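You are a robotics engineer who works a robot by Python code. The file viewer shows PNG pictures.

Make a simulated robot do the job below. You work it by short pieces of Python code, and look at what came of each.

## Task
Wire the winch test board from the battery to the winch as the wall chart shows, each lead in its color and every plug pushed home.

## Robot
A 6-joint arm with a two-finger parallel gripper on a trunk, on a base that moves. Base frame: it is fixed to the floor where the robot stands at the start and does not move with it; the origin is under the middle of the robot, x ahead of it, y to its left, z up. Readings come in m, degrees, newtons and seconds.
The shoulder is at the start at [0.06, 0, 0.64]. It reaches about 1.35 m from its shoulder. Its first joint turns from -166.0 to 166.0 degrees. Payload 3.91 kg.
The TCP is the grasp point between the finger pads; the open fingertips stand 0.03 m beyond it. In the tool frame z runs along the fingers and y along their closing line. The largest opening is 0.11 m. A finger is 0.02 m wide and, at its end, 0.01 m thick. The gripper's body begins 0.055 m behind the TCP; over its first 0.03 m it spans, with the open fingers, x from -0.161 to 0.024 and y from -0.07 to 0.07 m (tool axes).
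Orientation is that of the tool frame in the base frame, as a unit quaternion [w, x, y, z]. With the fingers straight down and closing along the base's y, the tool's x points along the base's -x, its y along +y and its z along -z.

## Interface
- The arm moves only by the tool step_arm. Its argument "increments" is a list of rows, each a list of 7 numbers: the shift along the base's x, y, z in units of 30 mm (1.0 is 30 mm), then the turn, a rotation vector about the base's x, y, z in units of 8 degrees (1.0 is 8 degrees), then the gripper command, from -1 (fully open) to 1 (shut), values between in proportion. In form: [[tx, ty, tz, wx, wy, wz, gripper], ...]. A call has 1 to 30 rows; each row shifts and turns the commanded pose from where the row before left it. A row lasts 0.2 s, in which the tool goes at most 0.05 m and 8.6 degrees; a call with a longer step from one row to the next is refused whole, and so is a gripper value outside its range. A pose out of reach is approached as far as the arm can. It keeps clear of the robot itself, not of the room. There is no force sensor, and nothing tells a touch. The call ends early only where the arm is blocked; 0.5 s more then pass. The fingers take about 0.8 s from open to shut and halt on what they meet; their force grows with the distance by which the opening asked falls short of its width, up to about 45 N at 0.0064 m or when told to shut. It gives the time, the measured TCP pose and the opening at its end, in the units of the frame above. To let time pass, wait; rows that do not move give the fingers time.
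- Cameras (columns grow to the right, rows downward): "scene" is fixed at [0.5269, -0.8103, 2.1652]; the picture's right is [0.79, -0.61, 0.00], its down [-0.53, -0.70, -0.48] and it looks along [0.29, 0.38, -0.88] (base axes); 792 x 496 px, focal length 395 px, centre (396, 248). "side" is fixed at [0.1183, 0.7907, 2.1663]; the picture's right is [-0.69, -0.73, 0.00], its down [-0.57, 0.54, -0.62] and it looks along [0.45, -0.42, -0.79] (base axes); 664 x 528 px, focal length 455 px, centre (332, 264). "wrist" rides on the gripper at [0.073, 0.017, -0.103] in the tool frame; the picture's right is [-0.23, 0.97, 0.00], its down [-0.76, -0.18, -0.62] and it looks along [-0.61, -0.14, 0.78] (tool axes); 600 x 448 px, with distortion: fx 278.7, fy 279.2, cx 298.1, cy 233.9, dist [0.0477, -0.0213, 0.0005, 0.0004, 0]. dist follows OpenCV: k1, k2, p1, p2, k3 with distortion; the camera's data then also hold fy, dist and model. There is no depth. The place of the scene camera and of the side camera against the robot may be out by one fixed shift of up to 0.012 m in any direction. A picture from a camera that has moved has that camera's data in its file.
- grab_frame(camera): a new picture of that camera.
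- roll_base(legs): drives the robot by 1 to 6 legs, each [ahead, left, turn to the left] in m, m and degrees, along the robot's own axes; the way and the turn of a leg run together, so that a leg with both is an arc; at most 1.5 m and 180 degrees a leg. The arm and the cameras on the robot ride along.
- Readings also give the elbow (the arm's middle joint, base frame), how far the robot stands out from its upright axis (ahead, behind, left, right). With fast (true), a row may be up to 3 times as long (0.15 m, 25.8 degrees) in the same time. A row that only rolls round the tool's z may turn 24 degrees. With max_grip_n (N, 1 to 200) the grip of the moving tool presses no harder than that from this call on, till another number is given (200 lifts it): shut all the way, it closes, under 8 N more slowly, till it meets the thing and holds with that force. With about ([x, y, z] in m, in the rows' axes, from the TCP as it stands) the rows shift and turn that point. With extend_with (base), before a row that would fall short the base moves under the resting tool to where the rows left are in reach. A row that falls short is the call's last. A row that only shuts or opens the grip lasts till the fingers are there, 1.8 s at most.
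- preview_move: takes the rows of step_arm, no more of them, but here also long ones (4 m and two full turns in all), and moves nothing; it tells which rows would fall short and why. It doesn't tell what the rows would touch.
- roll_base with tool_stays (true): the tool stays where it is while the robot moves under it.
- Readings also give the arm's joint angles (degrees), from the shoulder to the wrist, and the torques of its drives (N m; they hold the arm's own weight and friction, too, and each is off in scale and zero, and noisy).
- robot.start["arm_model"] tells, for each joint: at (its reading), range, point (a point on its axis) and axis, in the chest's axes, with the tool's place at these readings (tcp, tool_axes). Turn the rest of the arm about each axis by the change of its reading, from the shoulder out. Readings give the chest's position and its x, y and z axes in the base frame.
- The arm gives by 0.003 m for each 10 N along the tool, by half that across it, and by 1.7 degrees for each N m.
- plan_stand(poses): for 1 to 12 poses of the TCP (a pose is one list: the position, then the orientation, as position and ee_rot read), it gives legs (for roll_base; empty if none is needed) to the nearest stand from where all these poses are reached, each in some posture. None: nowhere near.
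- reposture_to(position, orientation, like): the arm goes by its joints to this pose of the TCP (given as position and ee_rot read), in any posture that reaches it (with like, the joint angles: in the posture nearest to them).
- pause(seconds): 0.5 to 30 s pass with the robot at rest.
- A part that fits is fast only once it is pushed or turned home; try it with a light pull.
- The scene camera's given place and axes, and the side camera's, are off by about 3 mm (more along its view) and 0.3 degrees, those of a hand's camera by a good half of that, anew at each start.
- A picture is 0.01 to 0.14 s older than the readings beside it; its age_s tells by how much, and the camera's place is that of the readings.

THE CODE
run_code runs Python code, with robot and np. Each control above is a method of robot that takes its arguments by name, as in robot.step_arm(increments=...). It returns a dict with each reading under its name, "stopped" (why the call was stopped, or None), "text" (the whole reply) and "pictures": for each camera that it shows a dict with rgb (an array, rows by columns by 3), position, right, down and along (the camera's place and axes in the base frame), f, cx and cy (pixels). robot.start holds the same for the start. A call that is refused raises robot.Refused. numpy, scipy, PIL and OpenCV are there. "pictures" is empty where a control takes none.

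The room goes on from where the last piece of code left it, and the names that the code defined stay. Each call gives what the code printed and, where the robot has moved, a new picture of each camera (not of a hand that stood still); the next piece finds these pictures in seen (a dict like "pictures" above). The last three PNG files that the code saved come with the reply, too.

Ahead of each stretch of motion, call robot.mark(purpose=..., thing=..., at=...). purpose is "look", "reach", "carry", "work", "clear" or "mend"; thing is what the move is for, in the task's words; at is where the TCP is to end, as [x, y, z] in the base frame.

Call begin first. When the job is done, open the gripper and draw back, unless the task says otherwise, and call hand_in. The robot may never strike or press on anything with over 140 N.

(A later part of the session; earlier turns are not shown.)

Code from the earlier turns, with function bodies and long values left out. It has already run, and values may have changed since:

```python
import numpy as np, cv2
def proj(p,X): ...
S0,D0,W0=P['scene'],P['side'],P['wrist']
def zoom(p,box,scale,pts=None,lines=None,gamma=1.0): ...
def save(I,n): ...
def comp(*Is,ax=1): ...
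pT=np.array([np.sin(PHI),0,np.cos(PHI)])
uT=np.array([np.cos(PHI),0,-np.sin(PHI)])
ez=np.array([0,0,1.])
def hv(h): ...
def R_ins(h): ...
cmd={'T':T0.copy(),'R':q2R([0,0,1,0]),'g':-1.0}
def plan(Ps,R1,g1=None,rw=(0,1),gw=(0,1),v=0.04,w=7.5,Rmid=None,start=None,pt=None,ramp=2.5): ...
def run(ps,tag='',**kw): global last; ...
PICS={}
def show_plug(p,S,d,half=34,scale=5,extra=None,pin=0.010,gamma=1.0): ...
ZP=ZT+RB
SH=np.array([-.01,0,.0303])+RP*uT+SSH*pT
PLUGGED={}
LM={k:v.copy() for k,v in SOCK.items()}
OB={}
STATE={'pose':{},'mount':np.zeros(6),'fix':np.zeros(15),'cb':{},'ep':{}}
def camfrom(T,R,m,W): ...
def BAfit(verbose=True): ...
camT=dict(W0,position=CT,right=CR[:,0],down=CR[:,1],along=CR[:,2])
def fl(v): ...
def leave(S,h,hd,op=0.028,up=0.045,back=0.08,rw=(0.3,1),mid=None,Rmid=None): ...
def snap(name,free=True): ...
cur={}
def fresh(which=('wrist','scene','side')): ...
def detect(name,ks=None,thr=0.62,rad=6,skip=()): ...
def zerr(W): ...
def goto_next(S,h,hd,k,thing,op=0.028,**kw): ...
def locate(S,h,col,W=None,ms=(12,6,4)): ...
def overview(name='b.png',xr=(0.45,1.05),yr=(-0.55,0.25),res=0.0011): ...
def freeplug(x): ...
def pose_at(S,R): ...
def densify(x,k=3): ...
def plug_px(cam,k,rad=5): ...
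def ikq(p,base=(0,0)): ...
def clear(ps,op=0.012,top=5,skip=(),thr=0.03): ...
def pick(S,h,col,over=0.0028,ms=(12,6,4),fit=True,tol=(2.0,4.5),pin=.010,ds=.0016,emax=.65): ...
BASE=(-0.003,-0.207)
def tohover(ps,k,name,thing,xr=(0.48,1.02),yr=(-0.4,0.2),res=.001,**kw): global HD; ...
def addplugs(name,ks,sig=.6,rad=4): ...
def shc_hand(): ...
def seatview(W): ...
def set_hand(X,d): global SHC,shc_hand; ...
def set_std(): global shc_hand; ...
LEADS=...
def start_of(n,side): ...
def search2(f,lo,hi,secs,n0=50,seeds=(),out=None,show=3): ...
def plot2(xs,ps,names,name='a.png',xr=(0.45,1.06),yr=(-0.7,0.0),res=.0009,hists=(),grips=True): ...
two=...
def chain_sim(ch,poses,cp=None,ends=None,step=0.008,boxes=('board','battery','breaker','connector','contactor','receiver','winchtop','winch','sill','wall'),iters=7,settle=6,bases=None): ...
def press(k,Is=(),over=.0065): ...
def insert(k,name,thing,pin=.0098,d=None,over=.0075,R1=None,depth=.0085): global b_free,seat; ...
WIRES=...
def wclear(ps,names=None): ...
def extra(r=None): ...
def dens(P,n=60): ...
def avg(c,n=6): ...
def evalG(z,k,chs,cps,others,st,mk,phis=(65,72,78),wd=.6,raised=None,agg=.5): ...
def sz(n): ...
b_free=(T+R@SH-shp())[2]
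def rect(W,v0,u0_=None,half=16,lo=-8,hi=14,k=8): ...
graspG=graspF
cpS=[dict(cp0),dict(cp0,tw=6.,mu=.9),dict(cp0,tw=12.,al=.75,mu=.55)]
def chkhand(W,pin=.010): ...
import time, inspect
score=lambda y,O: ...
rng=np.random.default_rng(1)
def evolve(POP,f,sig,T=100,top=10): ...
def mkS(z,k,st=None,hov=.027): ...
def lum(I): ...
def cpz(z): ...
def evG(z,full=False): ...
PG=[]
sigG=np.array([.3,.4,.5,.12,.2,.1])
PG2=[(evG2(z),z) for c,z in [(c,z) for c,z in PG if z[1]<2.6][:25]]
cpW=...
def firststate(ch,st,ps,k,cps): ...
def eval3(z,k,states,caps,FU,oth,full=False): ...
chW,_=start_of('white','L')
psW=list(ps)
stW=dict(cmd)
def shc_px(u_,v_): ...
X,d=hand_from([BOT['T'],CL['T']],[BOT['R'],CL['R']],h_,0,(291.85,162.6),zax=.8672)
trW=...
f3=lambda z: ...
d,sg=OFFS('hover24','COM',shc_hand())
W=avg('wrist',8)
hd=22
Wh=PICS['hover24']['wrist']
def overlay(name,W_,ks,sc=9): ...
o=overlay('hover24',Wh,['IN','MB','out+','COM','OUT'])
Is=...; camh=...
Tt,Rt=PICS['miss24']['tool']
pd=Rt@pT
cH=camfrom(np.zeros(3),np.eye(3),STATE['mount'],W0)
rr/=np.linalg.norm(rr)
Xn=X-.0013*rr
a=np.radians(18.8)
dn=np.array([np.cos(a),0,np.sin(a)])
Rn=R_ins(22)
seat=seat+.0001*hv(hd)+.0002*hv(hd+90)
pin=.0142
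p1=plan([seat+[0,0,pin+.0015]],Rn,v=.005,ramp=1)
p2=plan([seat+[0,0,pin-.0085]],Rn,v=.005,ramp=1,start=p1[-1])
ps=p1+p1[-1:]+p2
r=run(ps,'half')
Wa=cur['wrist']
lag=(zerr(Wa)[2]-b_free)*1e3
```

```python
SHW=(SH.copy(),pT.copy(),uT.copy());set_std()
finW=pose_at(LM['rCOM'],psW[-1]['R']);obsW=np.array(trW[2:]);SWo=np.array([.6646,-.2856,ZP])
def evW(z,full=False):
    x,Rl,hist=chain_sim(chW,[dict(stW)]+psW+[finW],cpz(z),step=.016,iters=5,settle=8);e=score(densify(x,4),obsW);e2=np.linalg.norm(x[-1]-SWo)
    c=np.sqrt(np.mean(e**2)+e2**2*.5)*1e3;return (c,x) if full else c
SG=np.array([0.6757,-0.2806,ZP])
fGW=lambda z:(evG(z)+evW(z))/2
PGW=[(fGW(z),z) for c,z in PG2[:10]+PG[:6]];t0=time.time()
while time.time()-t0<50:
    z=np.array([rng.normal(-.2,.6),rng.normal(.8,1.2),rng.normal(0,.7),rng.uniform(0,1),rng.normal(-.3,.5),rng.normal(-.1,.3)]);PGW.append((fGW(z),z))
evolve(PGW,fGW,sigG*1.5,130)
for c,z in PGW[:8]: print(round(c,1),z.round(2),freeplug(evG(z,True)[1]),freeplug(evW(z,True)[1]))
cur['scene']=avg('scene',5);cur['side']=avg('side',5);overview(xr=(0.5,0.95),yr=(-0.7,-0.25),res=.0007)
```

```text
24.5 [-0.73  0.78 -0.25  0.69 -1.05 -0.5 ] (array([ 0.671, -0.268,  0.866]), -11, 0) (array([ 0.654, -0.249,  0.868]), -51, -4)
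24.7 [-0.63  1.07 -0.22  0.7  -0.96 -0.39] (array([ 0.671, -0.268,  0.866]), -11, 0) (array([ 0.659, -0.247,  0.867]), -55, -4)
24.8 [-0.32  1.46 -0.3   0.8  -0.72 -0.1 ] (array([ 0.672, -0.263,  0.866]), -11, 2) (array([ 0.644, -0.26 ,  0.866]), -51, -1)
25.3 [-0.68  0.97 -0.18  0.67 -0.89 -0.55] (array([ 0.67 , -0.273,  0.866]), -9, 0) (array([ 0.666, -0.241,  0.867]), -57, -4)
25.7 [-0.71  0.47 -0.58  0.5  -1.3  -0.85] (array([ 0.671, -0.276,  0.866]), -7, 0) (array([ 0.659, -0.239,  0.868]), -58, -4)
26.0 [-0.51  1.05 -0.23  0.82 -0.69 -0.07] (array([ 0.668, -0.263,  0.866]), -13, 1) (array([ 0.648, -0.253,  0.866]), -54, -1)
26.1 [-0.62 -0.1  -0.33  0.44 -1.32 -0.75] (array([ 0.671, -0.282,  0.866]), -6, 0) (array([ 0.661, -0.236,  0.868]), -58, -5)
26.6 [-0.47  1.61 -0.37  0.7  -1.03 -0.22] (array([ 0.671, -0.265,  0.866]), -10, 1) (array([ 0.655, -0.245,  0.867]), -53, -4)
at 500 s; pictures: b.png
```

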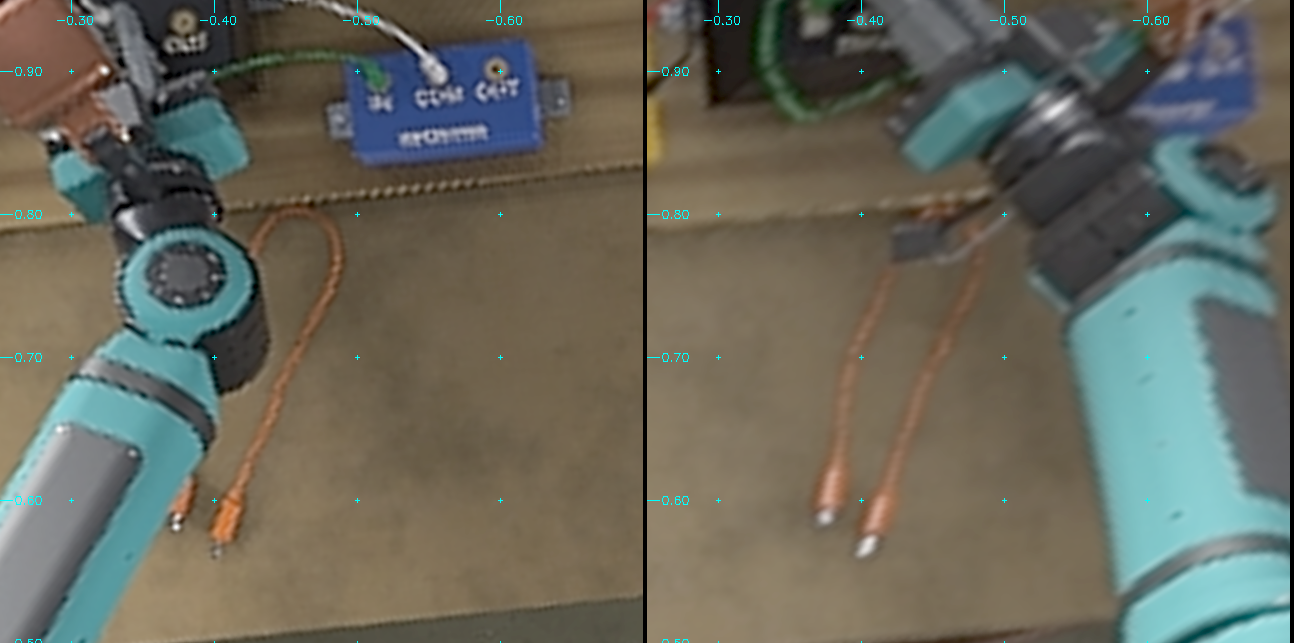

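```python
cpO=[cpz(PGW[0][1]),cpz(PGW[2][1]),cpW[1]];cpO2=cpO+[cpW[0],cpW[2],cpz(PGW[6][1]),cpS[0]]
LEADS['orange']=((0.591,-0.376),-10,[(0.68,-0.393),(0.72,-0.404),(0.77,-0.423),(0.797,-0.441),(0.804,-0.46),(0.79,-0.482),(0.765,-0.487),(0.73,-0.472),(0.69,-0.451),(0.65,-0.433)],(0.571,-0.406),-17)
OO={};none=np.zeros((0,3))
for side in 'LR':
    ch,st=start_of('orange',side)
    f=lambda z:evalG(z,'rOUT',[ch]*3,cpO,none,st,mkS,phis=(65,68,72))
    lo=[.54,-.60,.93,.62,-.78,.96,-35,0,12];hi=[.74,-.3,1.12,.88,-.45,1.15,30,45,55]
    OO[side]=search2(f,lo,hi,75,n0=25,seeds=[[.63,-.44,.98,.78,-.58,1.01,0,20,20],[.60,-.48,.98,.72,-.62,1.0,0,20,20]],show=3)
    for z in (OO[side][0][1],[.63,-.44,.98,.78,-.58,1.01,0,20,20],[.60,-.48,.98,.72,-.62,1.0,0,20,20]):
        ps=mkS(np.array(z),'rOUT',st);xs=[chain_sim(ch,[dict(st)]+ps+[pose_at(LM['rOUT'],ps[-1]['R'])],cp_,step=.014,iters=5,settle=10)[0] for cp_ in cpO2]
        print('   ',len(ps),[(freeplug(x)[0][:2].round(2).tolist(),freeplug(x)[1],round(graspG(x,['rOUT'],(65,68,72),none)[0]*1e3)) for x in xs])
I=[plot2(OO[s][0][2],OO[s][0][3],[],'a.png',xr=(0.5,1.0),yr=(-0.8,-.25),res=.0011) for s in OO];save(comp(*I),'a.png')
```

```text
L 0.43
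n 180
  0.019 0.025 19 [ 0.63 -0.5   1.02  0.78 -0.68  0.99 -5.83 26.77 12.  ] [(array([ 0.614, -0.462,  0.866]), -36, -1), (array([ 0.629, -0.455,  0.866]), -48, -1), (array([ 0.581, -0.433,  0.866]), 1, -2)]
  0.019 0.025 20 [ 0.61 -0.49  1.04  0.7  -0.68  0.97 -5.89 21.9  21.21] [(array([ 0.608, -0.442,  0.866]), -39, -1), (array([ 0.619, -0.452,  0.866]), -42, 0), (array([ 0.568, -0.427,  0.866]), -4, -1)]
  0.019 0.025 20 [ 0.61 -0.43  1.05  0.73 -0.71  0.97 -3.37 11.38 12.  ] [(array([ 0.608, -0.447,  0.866]), -44, -1), (array([ 0.625, -0.453,  0.866]), -46, -1), (array([ 0.57 , -0.429,  0.866]), -3, -2)]
    19 [([0.62, -0.46], -36, 26), ([0.63, -0.46], -48, 26), ([0.58, -0.43], 1, 24), ([0.57, -0.43], -1, 24), ([0.62, -0.46], -40, 24), ([0.58, -0.48], -4, 24), ([0.7, -0.56], -29, 1)]
    19 [([0.64, -0.45], -29, 7), ([0.66, -0.46], -18, -10), ([0.6, -0.45], 12, 22), ([0.58, -0.44], 9, 24), ([0.66, -0.46], -21, -10), ([0.65, -0.47], -11, -12), ([0.7, -0.5], -37, 10)]
    19 [([0.62, -0.44], -30, 21), ([0.62, -0.44], -30, 22), ([0.58, -0.43], 2, 24), ([0.56, -0.44], 1, 24), ([0.62, -0.45], -32, 20), ([0.61, -0.46], -20, 18), ([0.71, -0.54], -31, -7)]
L 0.43
n 168
  0.015 0.021 22 [ 0.6  -0.44  1.05  0.83 -0.77  0.96 21.13 15.96 53.34] [(array([ 0.649, -0.402,  0.867]), -63, -4), (array([ 0.651, -0.411,  0.867]), -60, -3), (array([ 0.621, -0.398,  0.866]), -6, -2)]
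  0.015 0.021 22 [ 0.57 -0.44  1.03  0.88 -0.76  0.97 10.99  6.32 48.62] [(array([ 0.659, -0.392,  0.867]), -66, -4), (array([ 0.657, -0.407,  0.867]), -56, -4), (array([ 0.636, -0.404,  0.866]), -4, -2)]
  0.015 0.021 22 [ 0.59 -0.54  1.    0.85 -0.77  0.96  5.17 12.38 46.99] [(array([ 0.66 , -0.411,  0.867]), -67, -4), (array([ 0.659, -0.418,  0.867]), -63, -4), (array([ 0.637, -0.412,  0.866]), -2, -2)]
    22 [([0.65, -0.4], -63, 23), ([0.65, -0.41], -60, 23), ([0.62, -0.4], -6, 20), ([0.63, -0.39], -9, 21), ([0.65, -0.41], -59, 22), ([0.61, -0.4], -40, 23), ([0.66, -0.45], -9, 5)]
    19 [([0.62, -0.38], -34, 24), ([0.63, -0.39], -22, 23), ([0.6, -0.37], -14, 12), ([0.6, -0.35], -19, 12), ([0.63, -0.39], -24, 15), ([0.62, -0.38], -21, 23), ([0.69, -0.42], -16, 1)]
    19 [([0.62, -0.38], -31, 24), ([0.62, -0.39], -22, 23), ([0.6, -0.36], -15, 12), ([0.6, -0.34], -21, 12), ([0.63, -0.4], -20, 19), ([0.61, -0.38], -29, 24), ([0.69, -0.43], -13, 1)]
at 500 s; pictures: a.png
```

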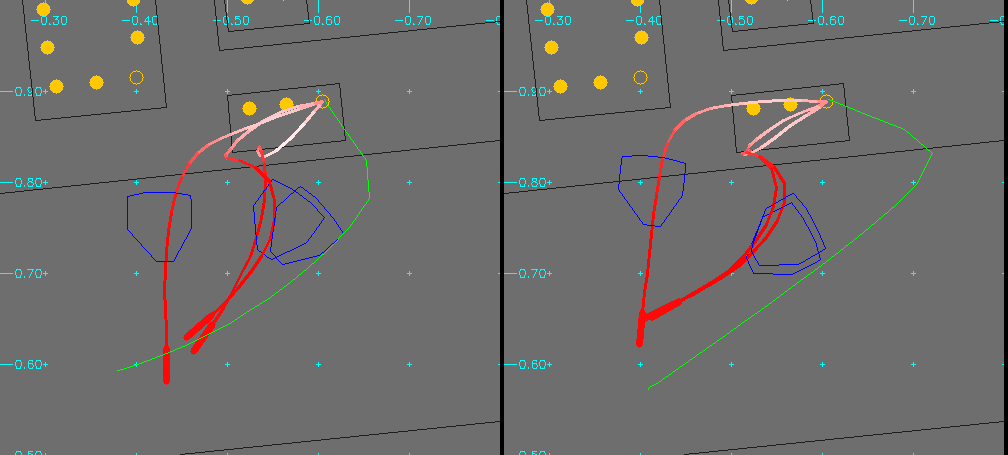

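```python
SO=np.array([0.571,-0.406,ZP]);hO=-17;WIRES.pop('w',None)
p0,ps=leave(SO,hO,22,.025,back=.075,rw=(.18,.95));print(len(ps),wclear(ps),[np.round(ikq(p,BASE)).tolist() for p in ps[::4]+ps[-1:]])
if goto_next(SO,hO,22,'contactor COM','orange lead, right plug',op=.025,back=.075,rw=(.18,.95)):
    S_,h_,e_,cam_,T_,R_=locate(SO,hO,'orange');print(S_,h_,e_);save(show_plug(cam_,S_,hv(h_),50,6,pin=.014),'a.png')
    cur['scene']=avg('scene',4);cur['side']=avg('side',4);bx=two(np.array([.92,-.44,.94]),40,8,name='b.png')
```

```text
19 {'g': (35, 0)} [[17.0, 39.0, 1.0], [7.0, 44.0, 1.0], [6.0, 62.0, 1.0], [9.0, 86.0, 1.0], [12.0, 106.0, 1.0], [12.0, 105.0, 1.0]]
19 [(('fingers', 'plug COM'), 3, 0), (('fingers', 'contactor'), 5, 0), (('fingers', 'plug IN'), 18, 0)] at grip [(('fingers', 'table'), 0, 0), (('housing', 'table'), 19, 0)]
open n 1 t 501.2 err mm [-2.8  0.9 -0.9] deg [ 0.22  0.4  -0.23] open 0.0252 q [19.4, 12.0, 0.0, 102.8, 90.2, 39.1, -106.1] tq [-1.06, -39.52, 1.04, -19.58, 0.89, 0.18, 0.35] 
pre n 19 t 505.4 err mm [-3.3  1.3  1.2] deg [ 0.01  0.48 -0.31] open 0.0252 q [20.5, 7.0, 0.0, 98.0, -1.8, 100.1, -3.5] tq [-0.72, -33.8, 1.1, -19.14, 0.08, 0.28, 0.28] 
[ 0.5723 -0.4039  0.866 ] -20.943203902483653 0.7086180815133094
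at 505 s; pictures: scene, wrist, side, a.png, b.png
```

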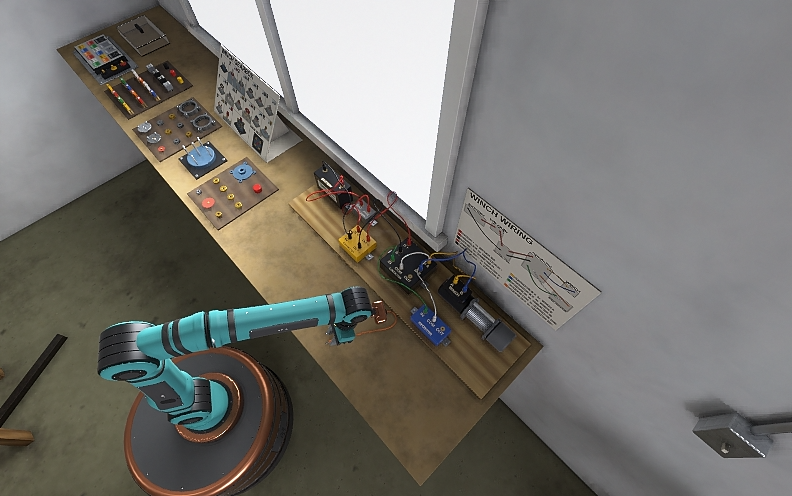

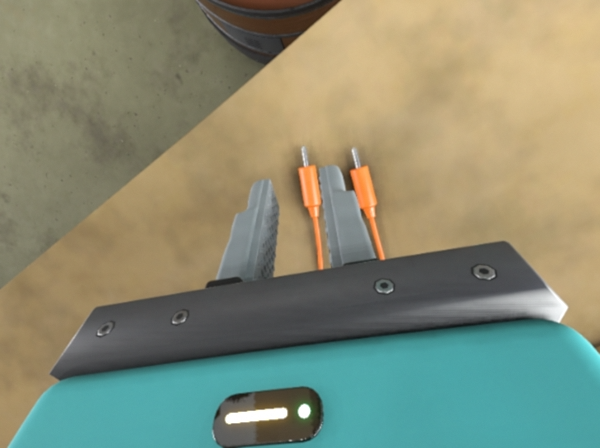

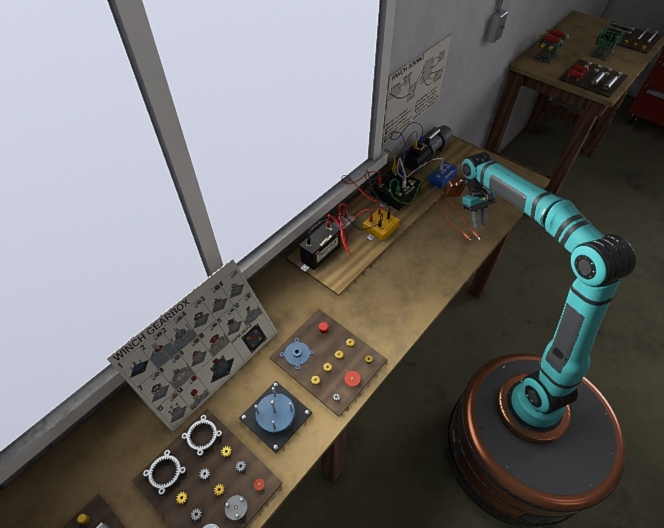

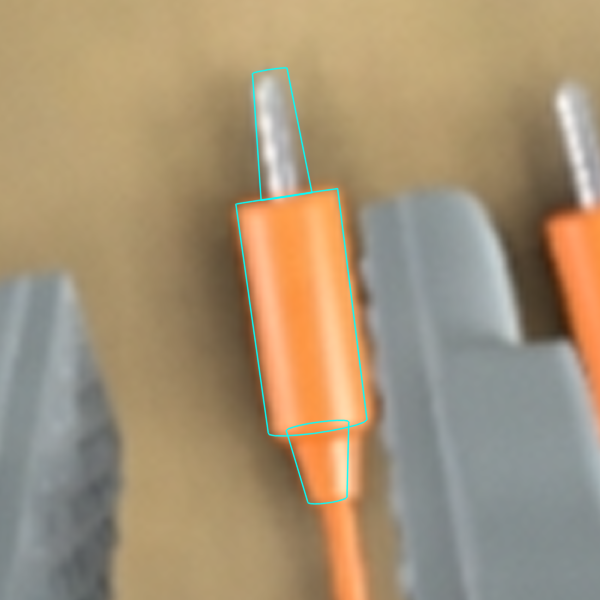

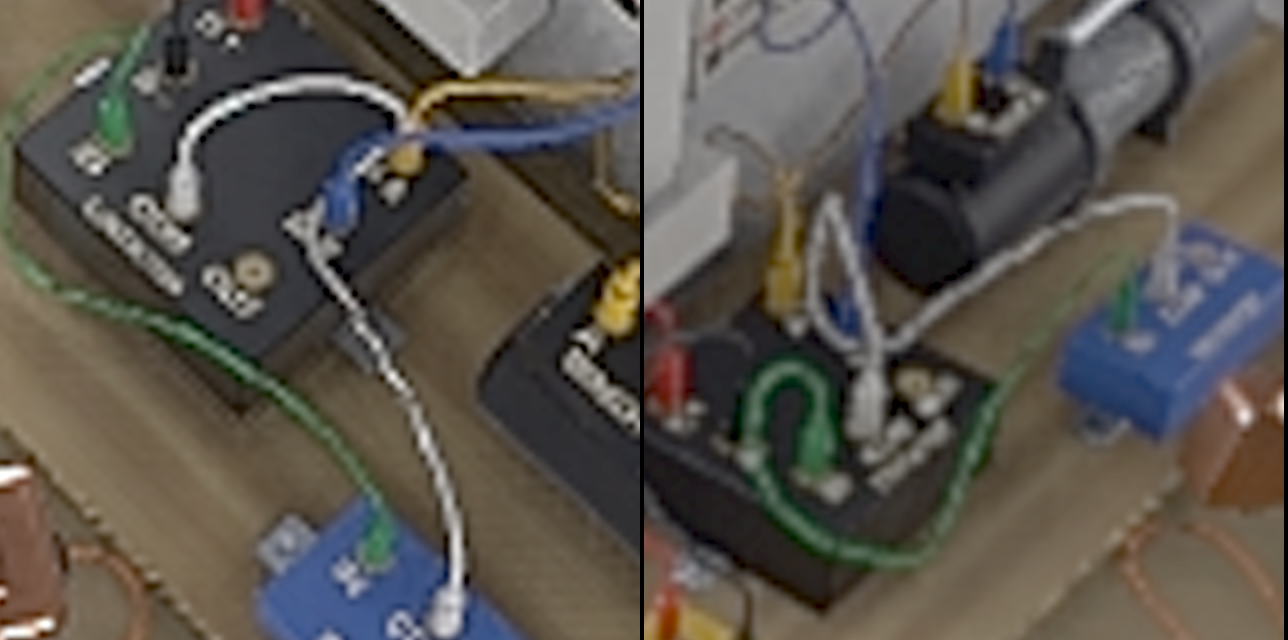

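```python
ok=pick(S_,-19,'orange',fit=False,over=.0018,pin=.014,ds=.0006,tol=(2.5,4.5));print(ok,extra())
W=avg('wrist',6);A=np.clip(rect(W,160,half=15,lo=-34,hi=62,k=8),0,255).astype(np.uint8);save(comp(A,lum(A)),'b.png');WO1=W
```

```text
plug [ 0.5723 -0.4039  0.866 ] -19 0
[(('fingers', 'table'), -2, 0), (('housing', 'table'), 17, 0)]
down n 5 t 506.9 err mm [-3.3  1.5  1.5] deg [-0.12  0.22 -0.31] open 0.0252 q [20.4, 8.3, 0.0, 101.3, -0.8, 95.4, -1.4] tq [-0.56, -33.57, 1.0, -18.74, 0.0, 0.06, 0.24] 
at bottom: along 1.3 side -0.8 dh -1.4 e 0.4 corner z 0.8605
close n 1 t 507.5 err mm [-3.   1.4  1.5] deg [ 0.01  0.31 -0.33] open 0.0103 q [20.4, 8.3, 0.0, 101.3, -0.7, 95.5, -1.4] tq [0.02, -34.13, 1.14, -18.28, -0.04, 0.11, 0.32] 
in hand [1.45 0.23] 160.4
True (array([-0.08,  0.38]), 0.02)
at 508 s; pictures: scene, wrist, side, a.png, b.png
```

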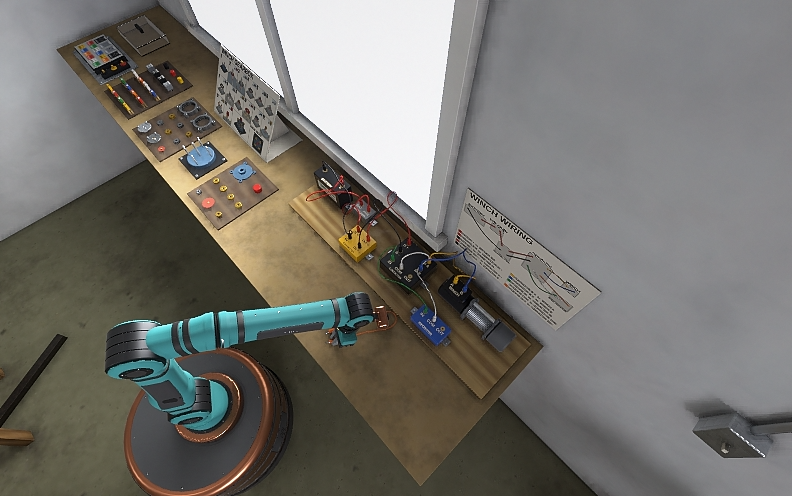

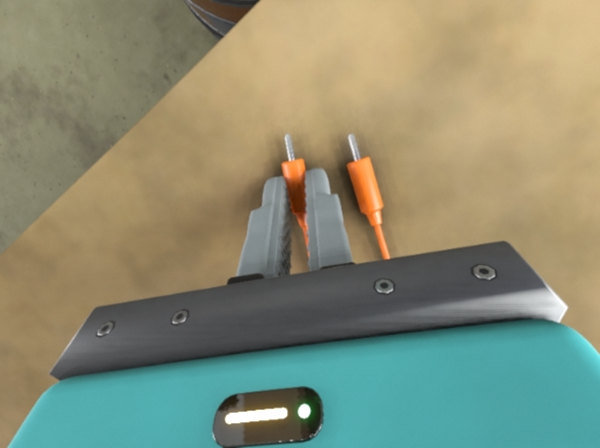

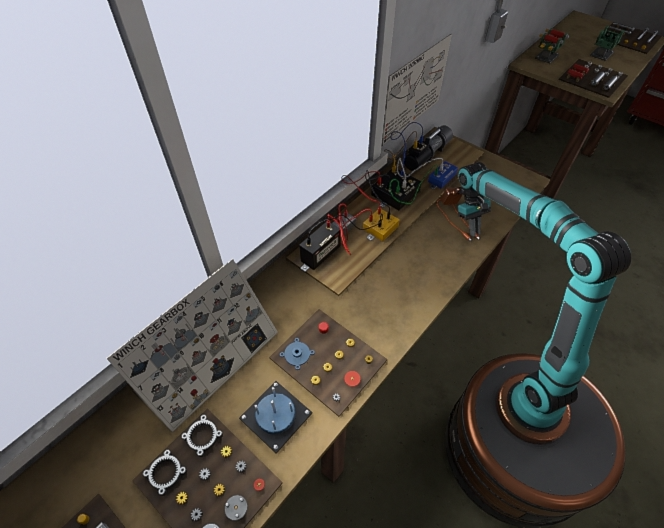

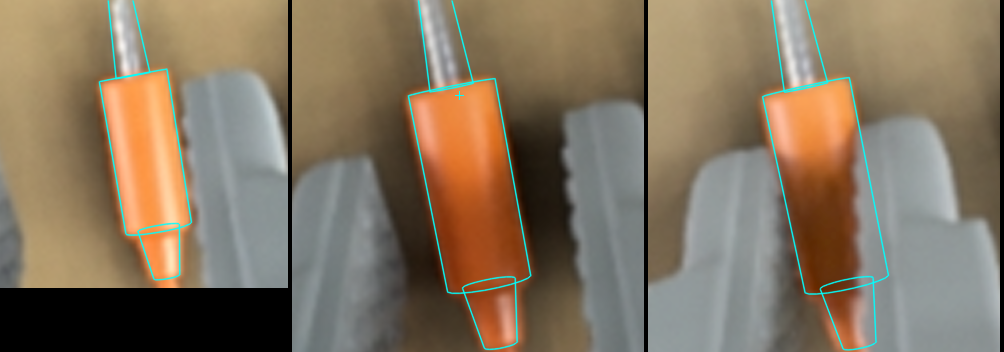

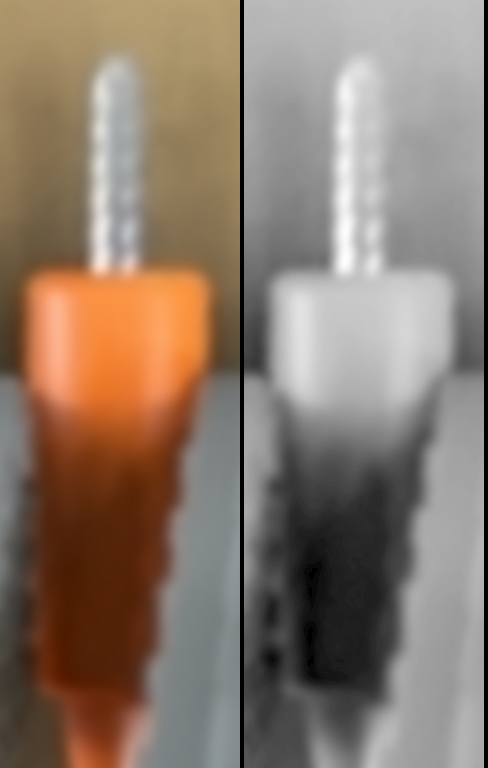

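```python
HANDV=158.2
WIRES['w']=dens(np.array([LM['rCOM']+[0,0,.036],[.89,-.553,.967],[.905,-.51,.965],[.925,-.46,.947],[.94,-.41,.933],[.955,-.385,.935],[.985,-.385,.965],[.975,-.37,1.0],[.93,-.358,.995],LM['COM']+[0,0,.036]]),80)
ps=mkS(np.array([.60,-.48,.98,.72,-.62,1.0,0,20,20]),'rOUT');psO=list(ps);stO=dict(cmd);print(len(ps),clear(ps[2:],.012,4),wclear(ps))
tohover(ps,'rOUT','hover25','orange lead, plug for receiver OUT',xr=(0.5,1.05),yr=(-0.75,-0.2),res=.0007)
save(chkhand(avg('wrist',4),.014),'c.png')
```

```text
19 [(('fingers', 'plug rCOM'), 21, 16), (('fingers', 'receiver'), 28, 16)] {}
hover25 n 19 t 511.8 err mm [-4.   2.1  1.3] deg [ 0.12  0.22 -0.11] open 0.0102 q [36.5, 20.0, 0.0, 88.0, 71.8, 53.0, -94.3] tq [-0.68, -48.16, 0.59, -20.2, 1.15, 0.02, 0.37] 
BA rms 0.87 mount [ 2.1  0.1 -3.9 -2.6 -4.1 -1.6] cb [-2.7  1.2  0.8] ep [ 0.6  0.  -1.5] bad [(('miss24', 'COM'), [-1.2, 3.7]), (('miss24', 'MB'), [0.2, -3.1])]
offset [  5.   -0.1 -27.8] +- [0.5 0.2 0.2]
at 512 s; pictures: scene, wrist, side, a.png, b.png, c.png
```

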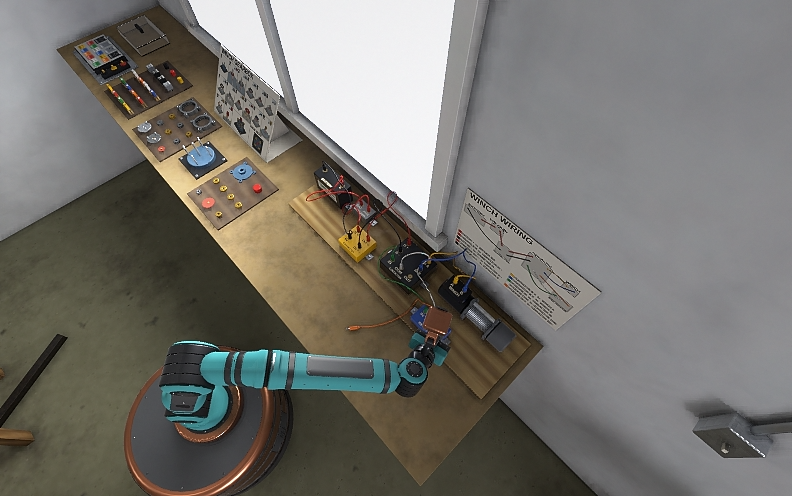

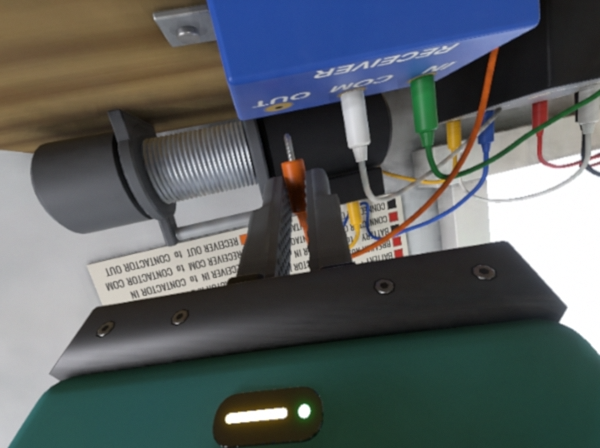

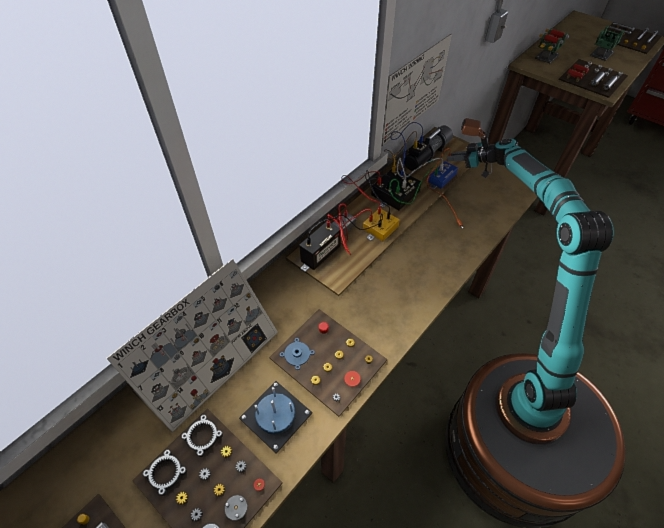

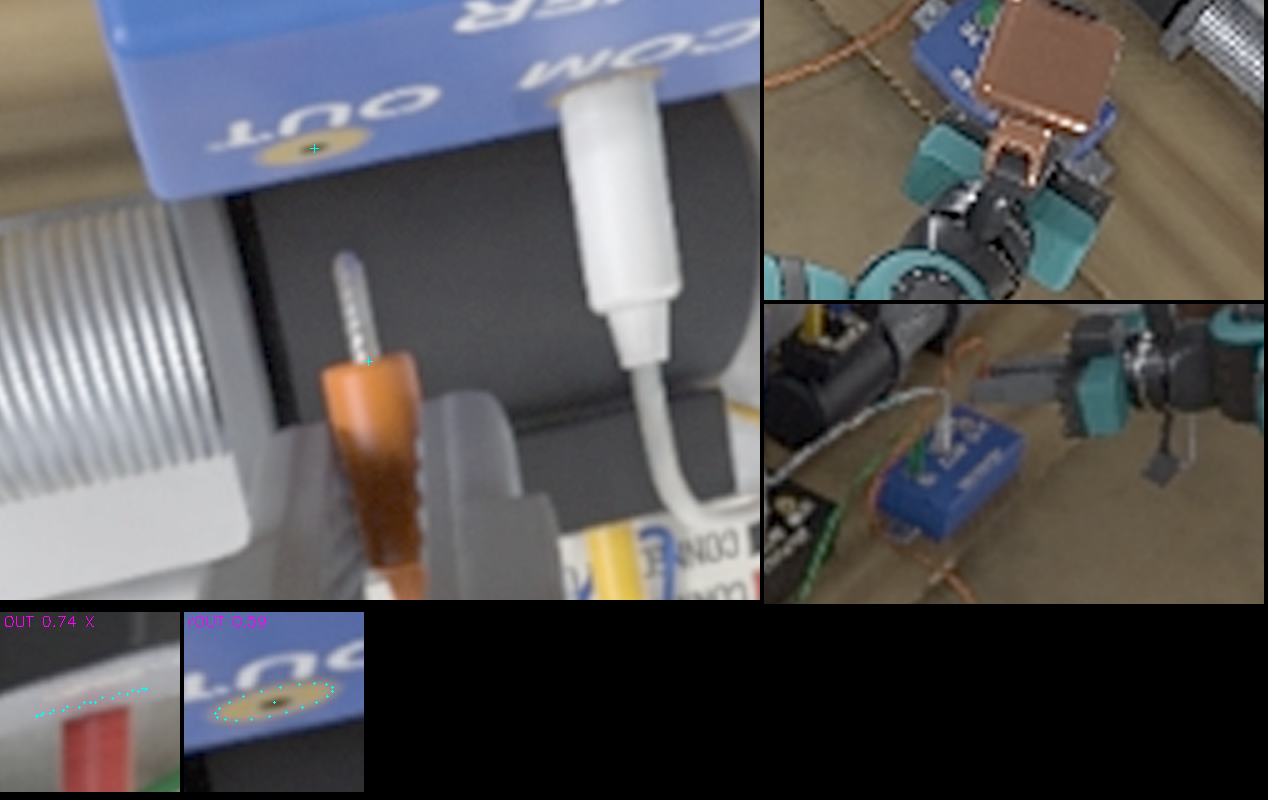

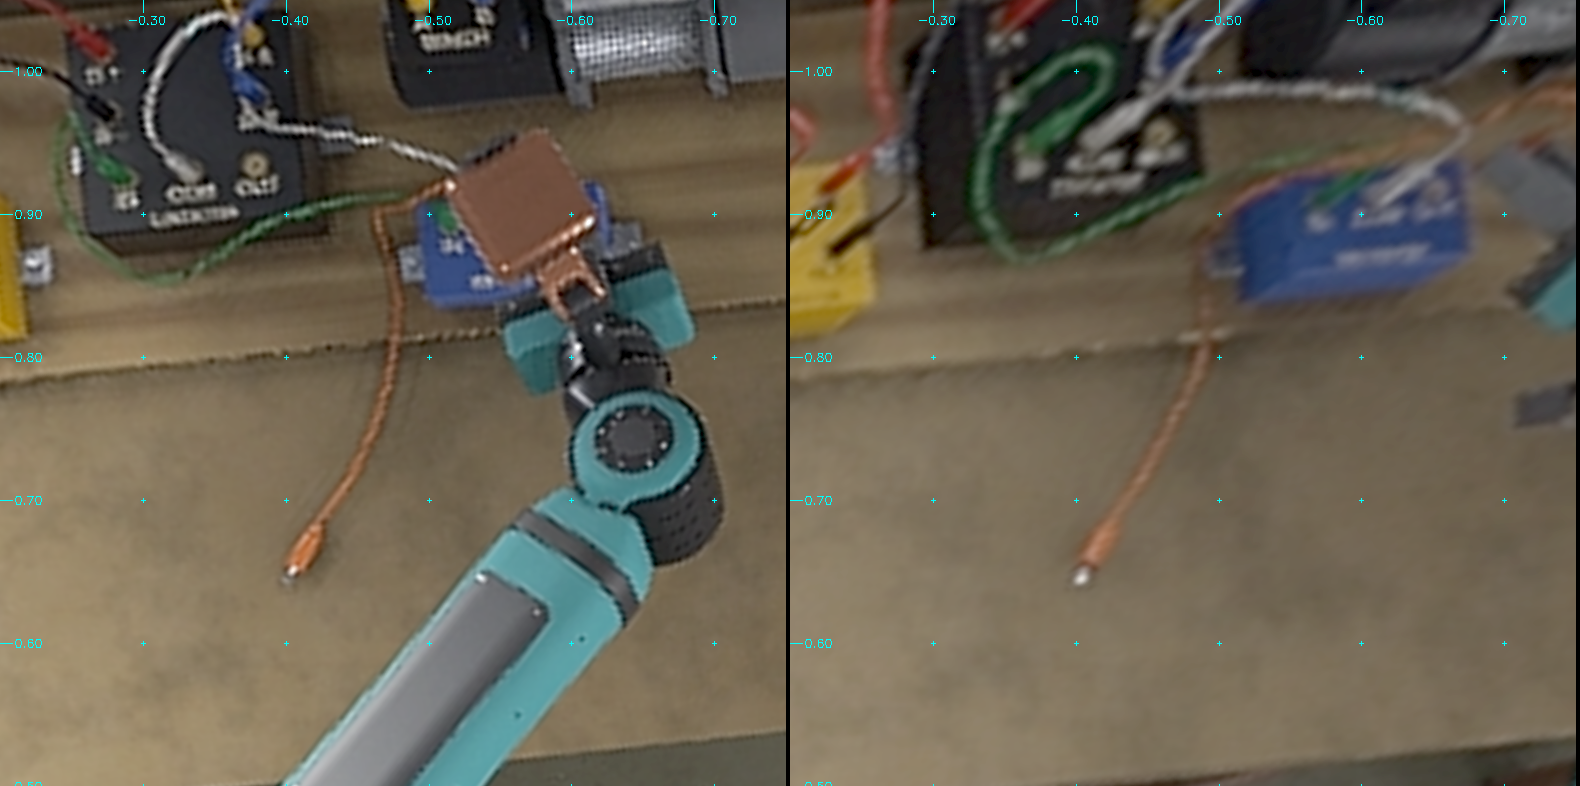

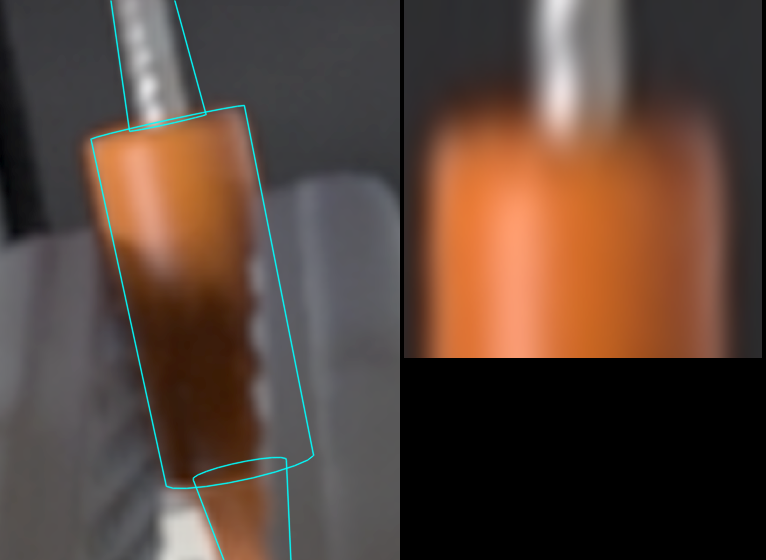

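```python
for n,k in list(OB):
    if n=='miss24' and k!='IN': OB.pop((n,k))
I1=addplugs('hover25',['rCOM','rIN'],rad=2);OFFS=BAfit();W=avg('wrist',8)
d,sg=OFFS('hover25','rOUT',shc_px(291.9,160.2));print((d*1e3).round(1),(sg*1e3).round(1))
o=overlay('hover25',W,['rCOM','rIN','rOUT'],7);A=np.clip(rect(W,160.2,u0_=291.9,half=15,lo=-32,hi=20,k=8),0,255).astype(np.uint8)
save(comp(*o,A,lum(A)),'a.png');save(zoom(dict(camT,rgb=W['rgb']),(330,40,600,270),4,gamma=.7),'b.png')
g=rect(W,160.2,u0_=291.9,half=15,lo=-8,hi=8,k=2)@[.299,.587,.114];print(g[::2,::2].round().astype(int)[5:13,1:29])
```

```text
hover25 rCOM 2.28 [0.  0.6]
hover25 rIN 1.62 [0.6 0.3]
BA rms 0.86 mount [ 2.2  0.1 -3.8 -2.4 -4.2 -1.8] cb [-2.7  1.2  0.8] ep [ 0.6  0.  -1.5] bad []
[  4.8  -0.  -27.6] [0.5 0.2 0.1]
[[ 35  35  35  36  36  35  35  36  35  37  66 123 166 150 111 105 107  81  43  33  36  36  36  36  36  37  37  37]
 [ 35  36  35  35  35  34  33  34  34  37  64 123 186 181 127 107 110  84  43  32  36  36  36  36  36  36  37  37]
 [ 36  35  35  37  38  40  43  45  45  49  75 133 194 182 127 106 106  80  47  39  41  42  44  44  41  38  37  38]
 [ 35  35  41  58  71  73  79  82  80  84  96 124 154 145 114 102  96  77  62  56  55  57  61  65  59  43  37  37]
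 [ 35  37  58  94 111 110 113 114 114 116 117 116 116 115 108 102  93  85  80  74  68  66  70  79  77  53  37  36]
 [ 35  39  67 109 126 125 127 131 134 136 133 125 116 113 110 107 101  96  92  86  80  76  76  84  85  62  39  35]
 [ 34  37  67 112 129 129 134 142 151 155 150 138 128 121 115 111 107 102  97  91  86  81  82  88  90  69  40  33]
 [ 34  37  70 113 126 129 136 146 158 161 154 140 129 121 115 112 106 102  97  91  86  82  82  88  92  69  40  33]]
at 512 s; pictures: a.png, b.png
```

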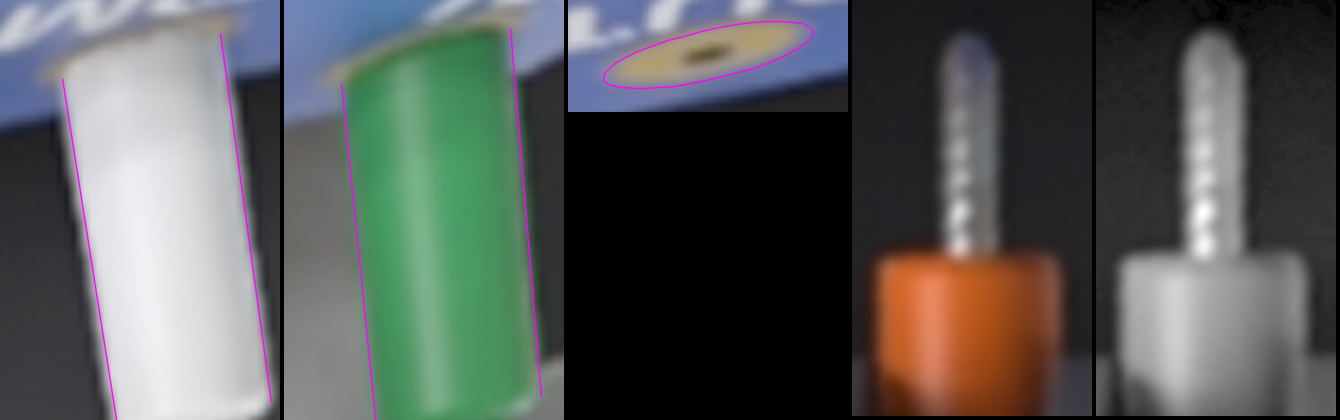

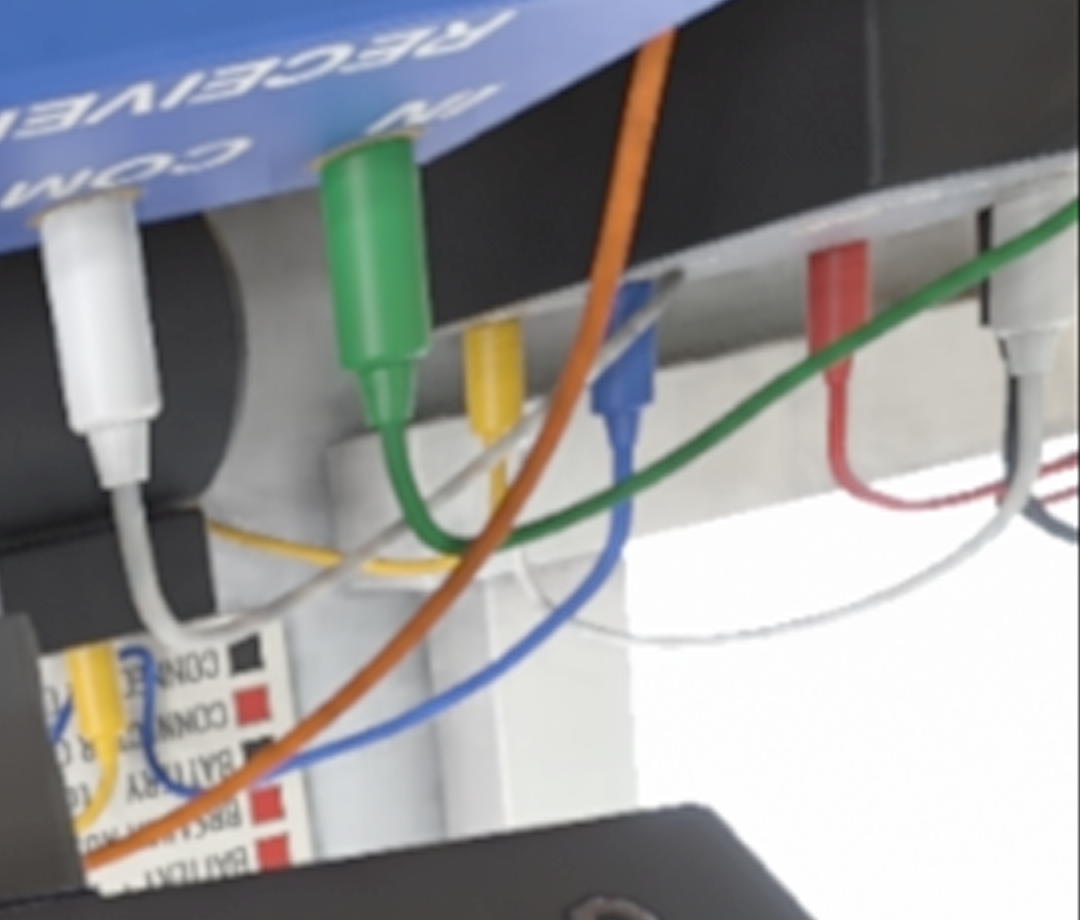

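```python
d,sg=OFFS('hover25','rOUT',shc_px(291.65,160.0));d=d+.0002*hv(20)
ok=insert('rOUT','hover25','orange plug in receiver OUT',pin=.0142,d=d,over=.0085,depth=.0085);print(ok)
if ok: cur['scene']=avg('scene',5);cur['side']=avg('side',5);bx=two(np.array([.78,-.48,.9]),44,8,name='b.png')
```

```text
d [  5.    0.1 -27.5]
half n 6 t 513.3 err mm [-4.8 -0.6  8.1] deg [ 0.15 -0.71 -0.33] open 0.0102 q [36.3, 21.0, 0.0, 88.7, 74.1, 52.1, -97.0] tq [-2.13, -35.12, 0.71, -9.13, -1.41, 0.27, 0.39] 
lag 7.8
NOT ENTERED?
False
at 513 s; pictures: scene, wrist, side, a.png
```

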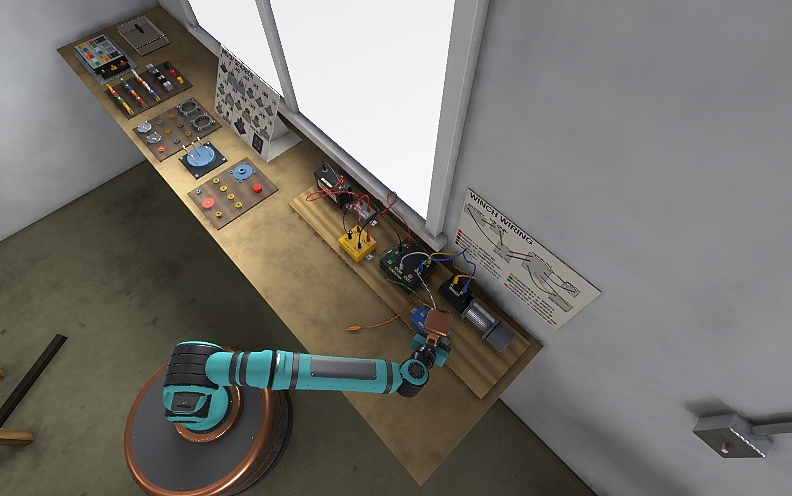

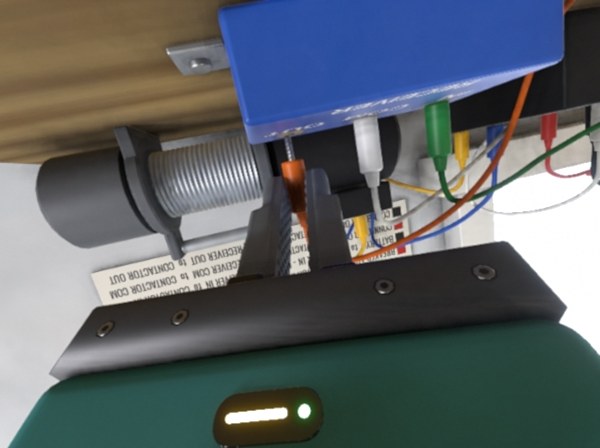

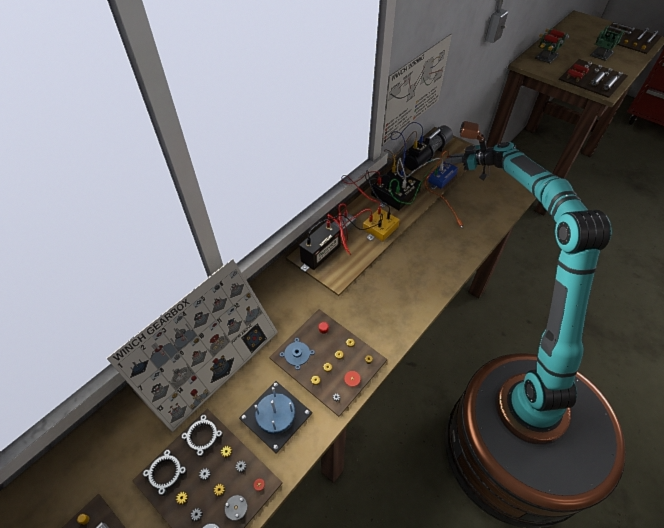

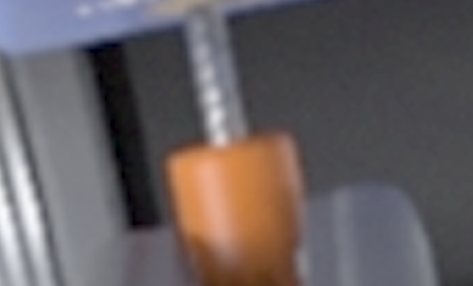

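```python
W=snap('miss25');PICS['miss25']['free']=False;W=avg('wrist',8)
I1=addplugs('miss25',['rCOM','rIN'],rad=3);OFFS=BAfit()
A=np.clip(rect(W,160.2,u0_=291.7,half=30,lo=-38,hi=14,k=10),0,255).astype(np.uint8)
o=overlay('miss25',W,['rOUT'],14);save(comp(comp(A,lum(A)),comp(I1,*o),ax=0),'a.png');print(extra())
hd=20;d3,sg=OFFS('miss25','rOUT',shc_px(291.65,160.0));print('hole minus shoulder: along',(d3@hv(hd)*1e3).round(2),'side',(d3@hv(hd+90)*1e3).round(2),'z',(d3[2]*1e3).round(1),(sg*1e3).round(1))
Tt,Rt=PICS['miss25']['tool'];pd=Rt@pT;print('pin dir along/side deg',np.degrees([pd@hv(hd),pd@hv(hd+90)]).round(2))
```

```text
miss25 rCOM 2.26 [0.6 2.2]
miss25 rIN 1.69 [1.4 1. ]
BA rms 0.87 mount [ 2.2  0.1 -3.8 -2.3 -4.2 -1.7] cb [-2.7  1.2  0.8] ep [ 0.6  0.  -1.5] bad []
(array([13.99, 10.92]), -2.13)
hole minus shoulder: along 0.18 side 2.7 z -12.6 [0.5 0.3 0.2]
pin dir along/side deg [ 0.72 -0.06]
at 513 s; pictures: a.png
```

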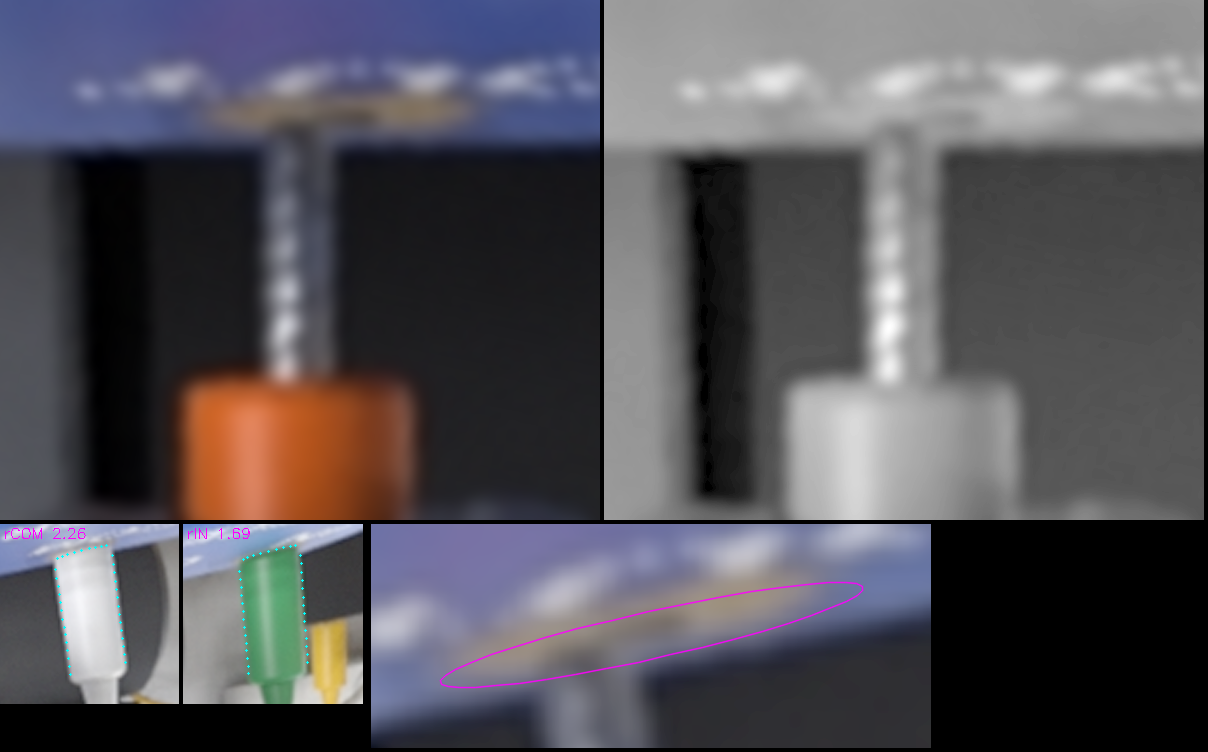

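```python
seat=seat+.00215*hv(hd+90)+.0002*hv(hd);pin=.0142
robot.mark(purpose='mend',thing='orange plug on the rim of receiver OUT',at=fl(seat-cmd['R']@SH))
p1=plan([seat+[0,0,pin+.002]-.001*hv(hd+90),seat+[0,0,pin+.0045]],cmd['R'],v=.007,ramp=1);p2=plan([seat+[0,0,pin+.0012]],cmd['R'],v=.005,ramp=1,start=p1[-1]);print(len(p1+p2))
r=run(p1+p2,'recentre');W=snap('re25');W=avg('wrist',6)
A=np.clip(rect(W,160.2,u0_=291.7,half=30,lo=-42,hi=14,k=10),0,255).astype(np.uint8)
Tl=detect('re25',['rOUT'],thr=.8,rad=3);I1=addplugs('re25',['rCOM','rIN'],rad=3);OFFS=BAfit()
d3,sg=OFFS('re25','rOUT',shc_px(291.65,160.0));print('hole minus shoulder: along',(d3@hv(hd)*1e3).round(2),'side',(d3@hv(hd+90)*1e3).round(2),'z',(d3[2]*1e3).round(1),(sg*1e3).round(1))
save(comp(comp(A,lum(A)),comp(I1,Tl),ax=0),'a.png')
```

```text
5
recentre n 5 t 514.6 err mm [-4.4  1.1  2.4] deg [ 0.2   0.33 -0.04] open 0.0102 q [36.2, 20.7, 0.0, 88.4, 72.6, 52.3, -95.4] tq [-0.6, -49.14, 1.29, -19.37, 1.24, -0.1, 0.35] 
re25 rCOM 2.22 [1.5 1.2]
re25 rIN 1.63 [2.3 0. ]
BA rms 0.87 mount [ 2.2  0.2 -3.7 -2.2 -4.1 -1.7] cb [-2.8  1.2  0.9] ep [ 0.6  0.1 -1.4] bad []
hole minus shoulder: along -1.16 side -1.03 z -15.4 [0.5 0.2 0.1]
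at 515 s; pictures: scene, wrist, side, a.png
```

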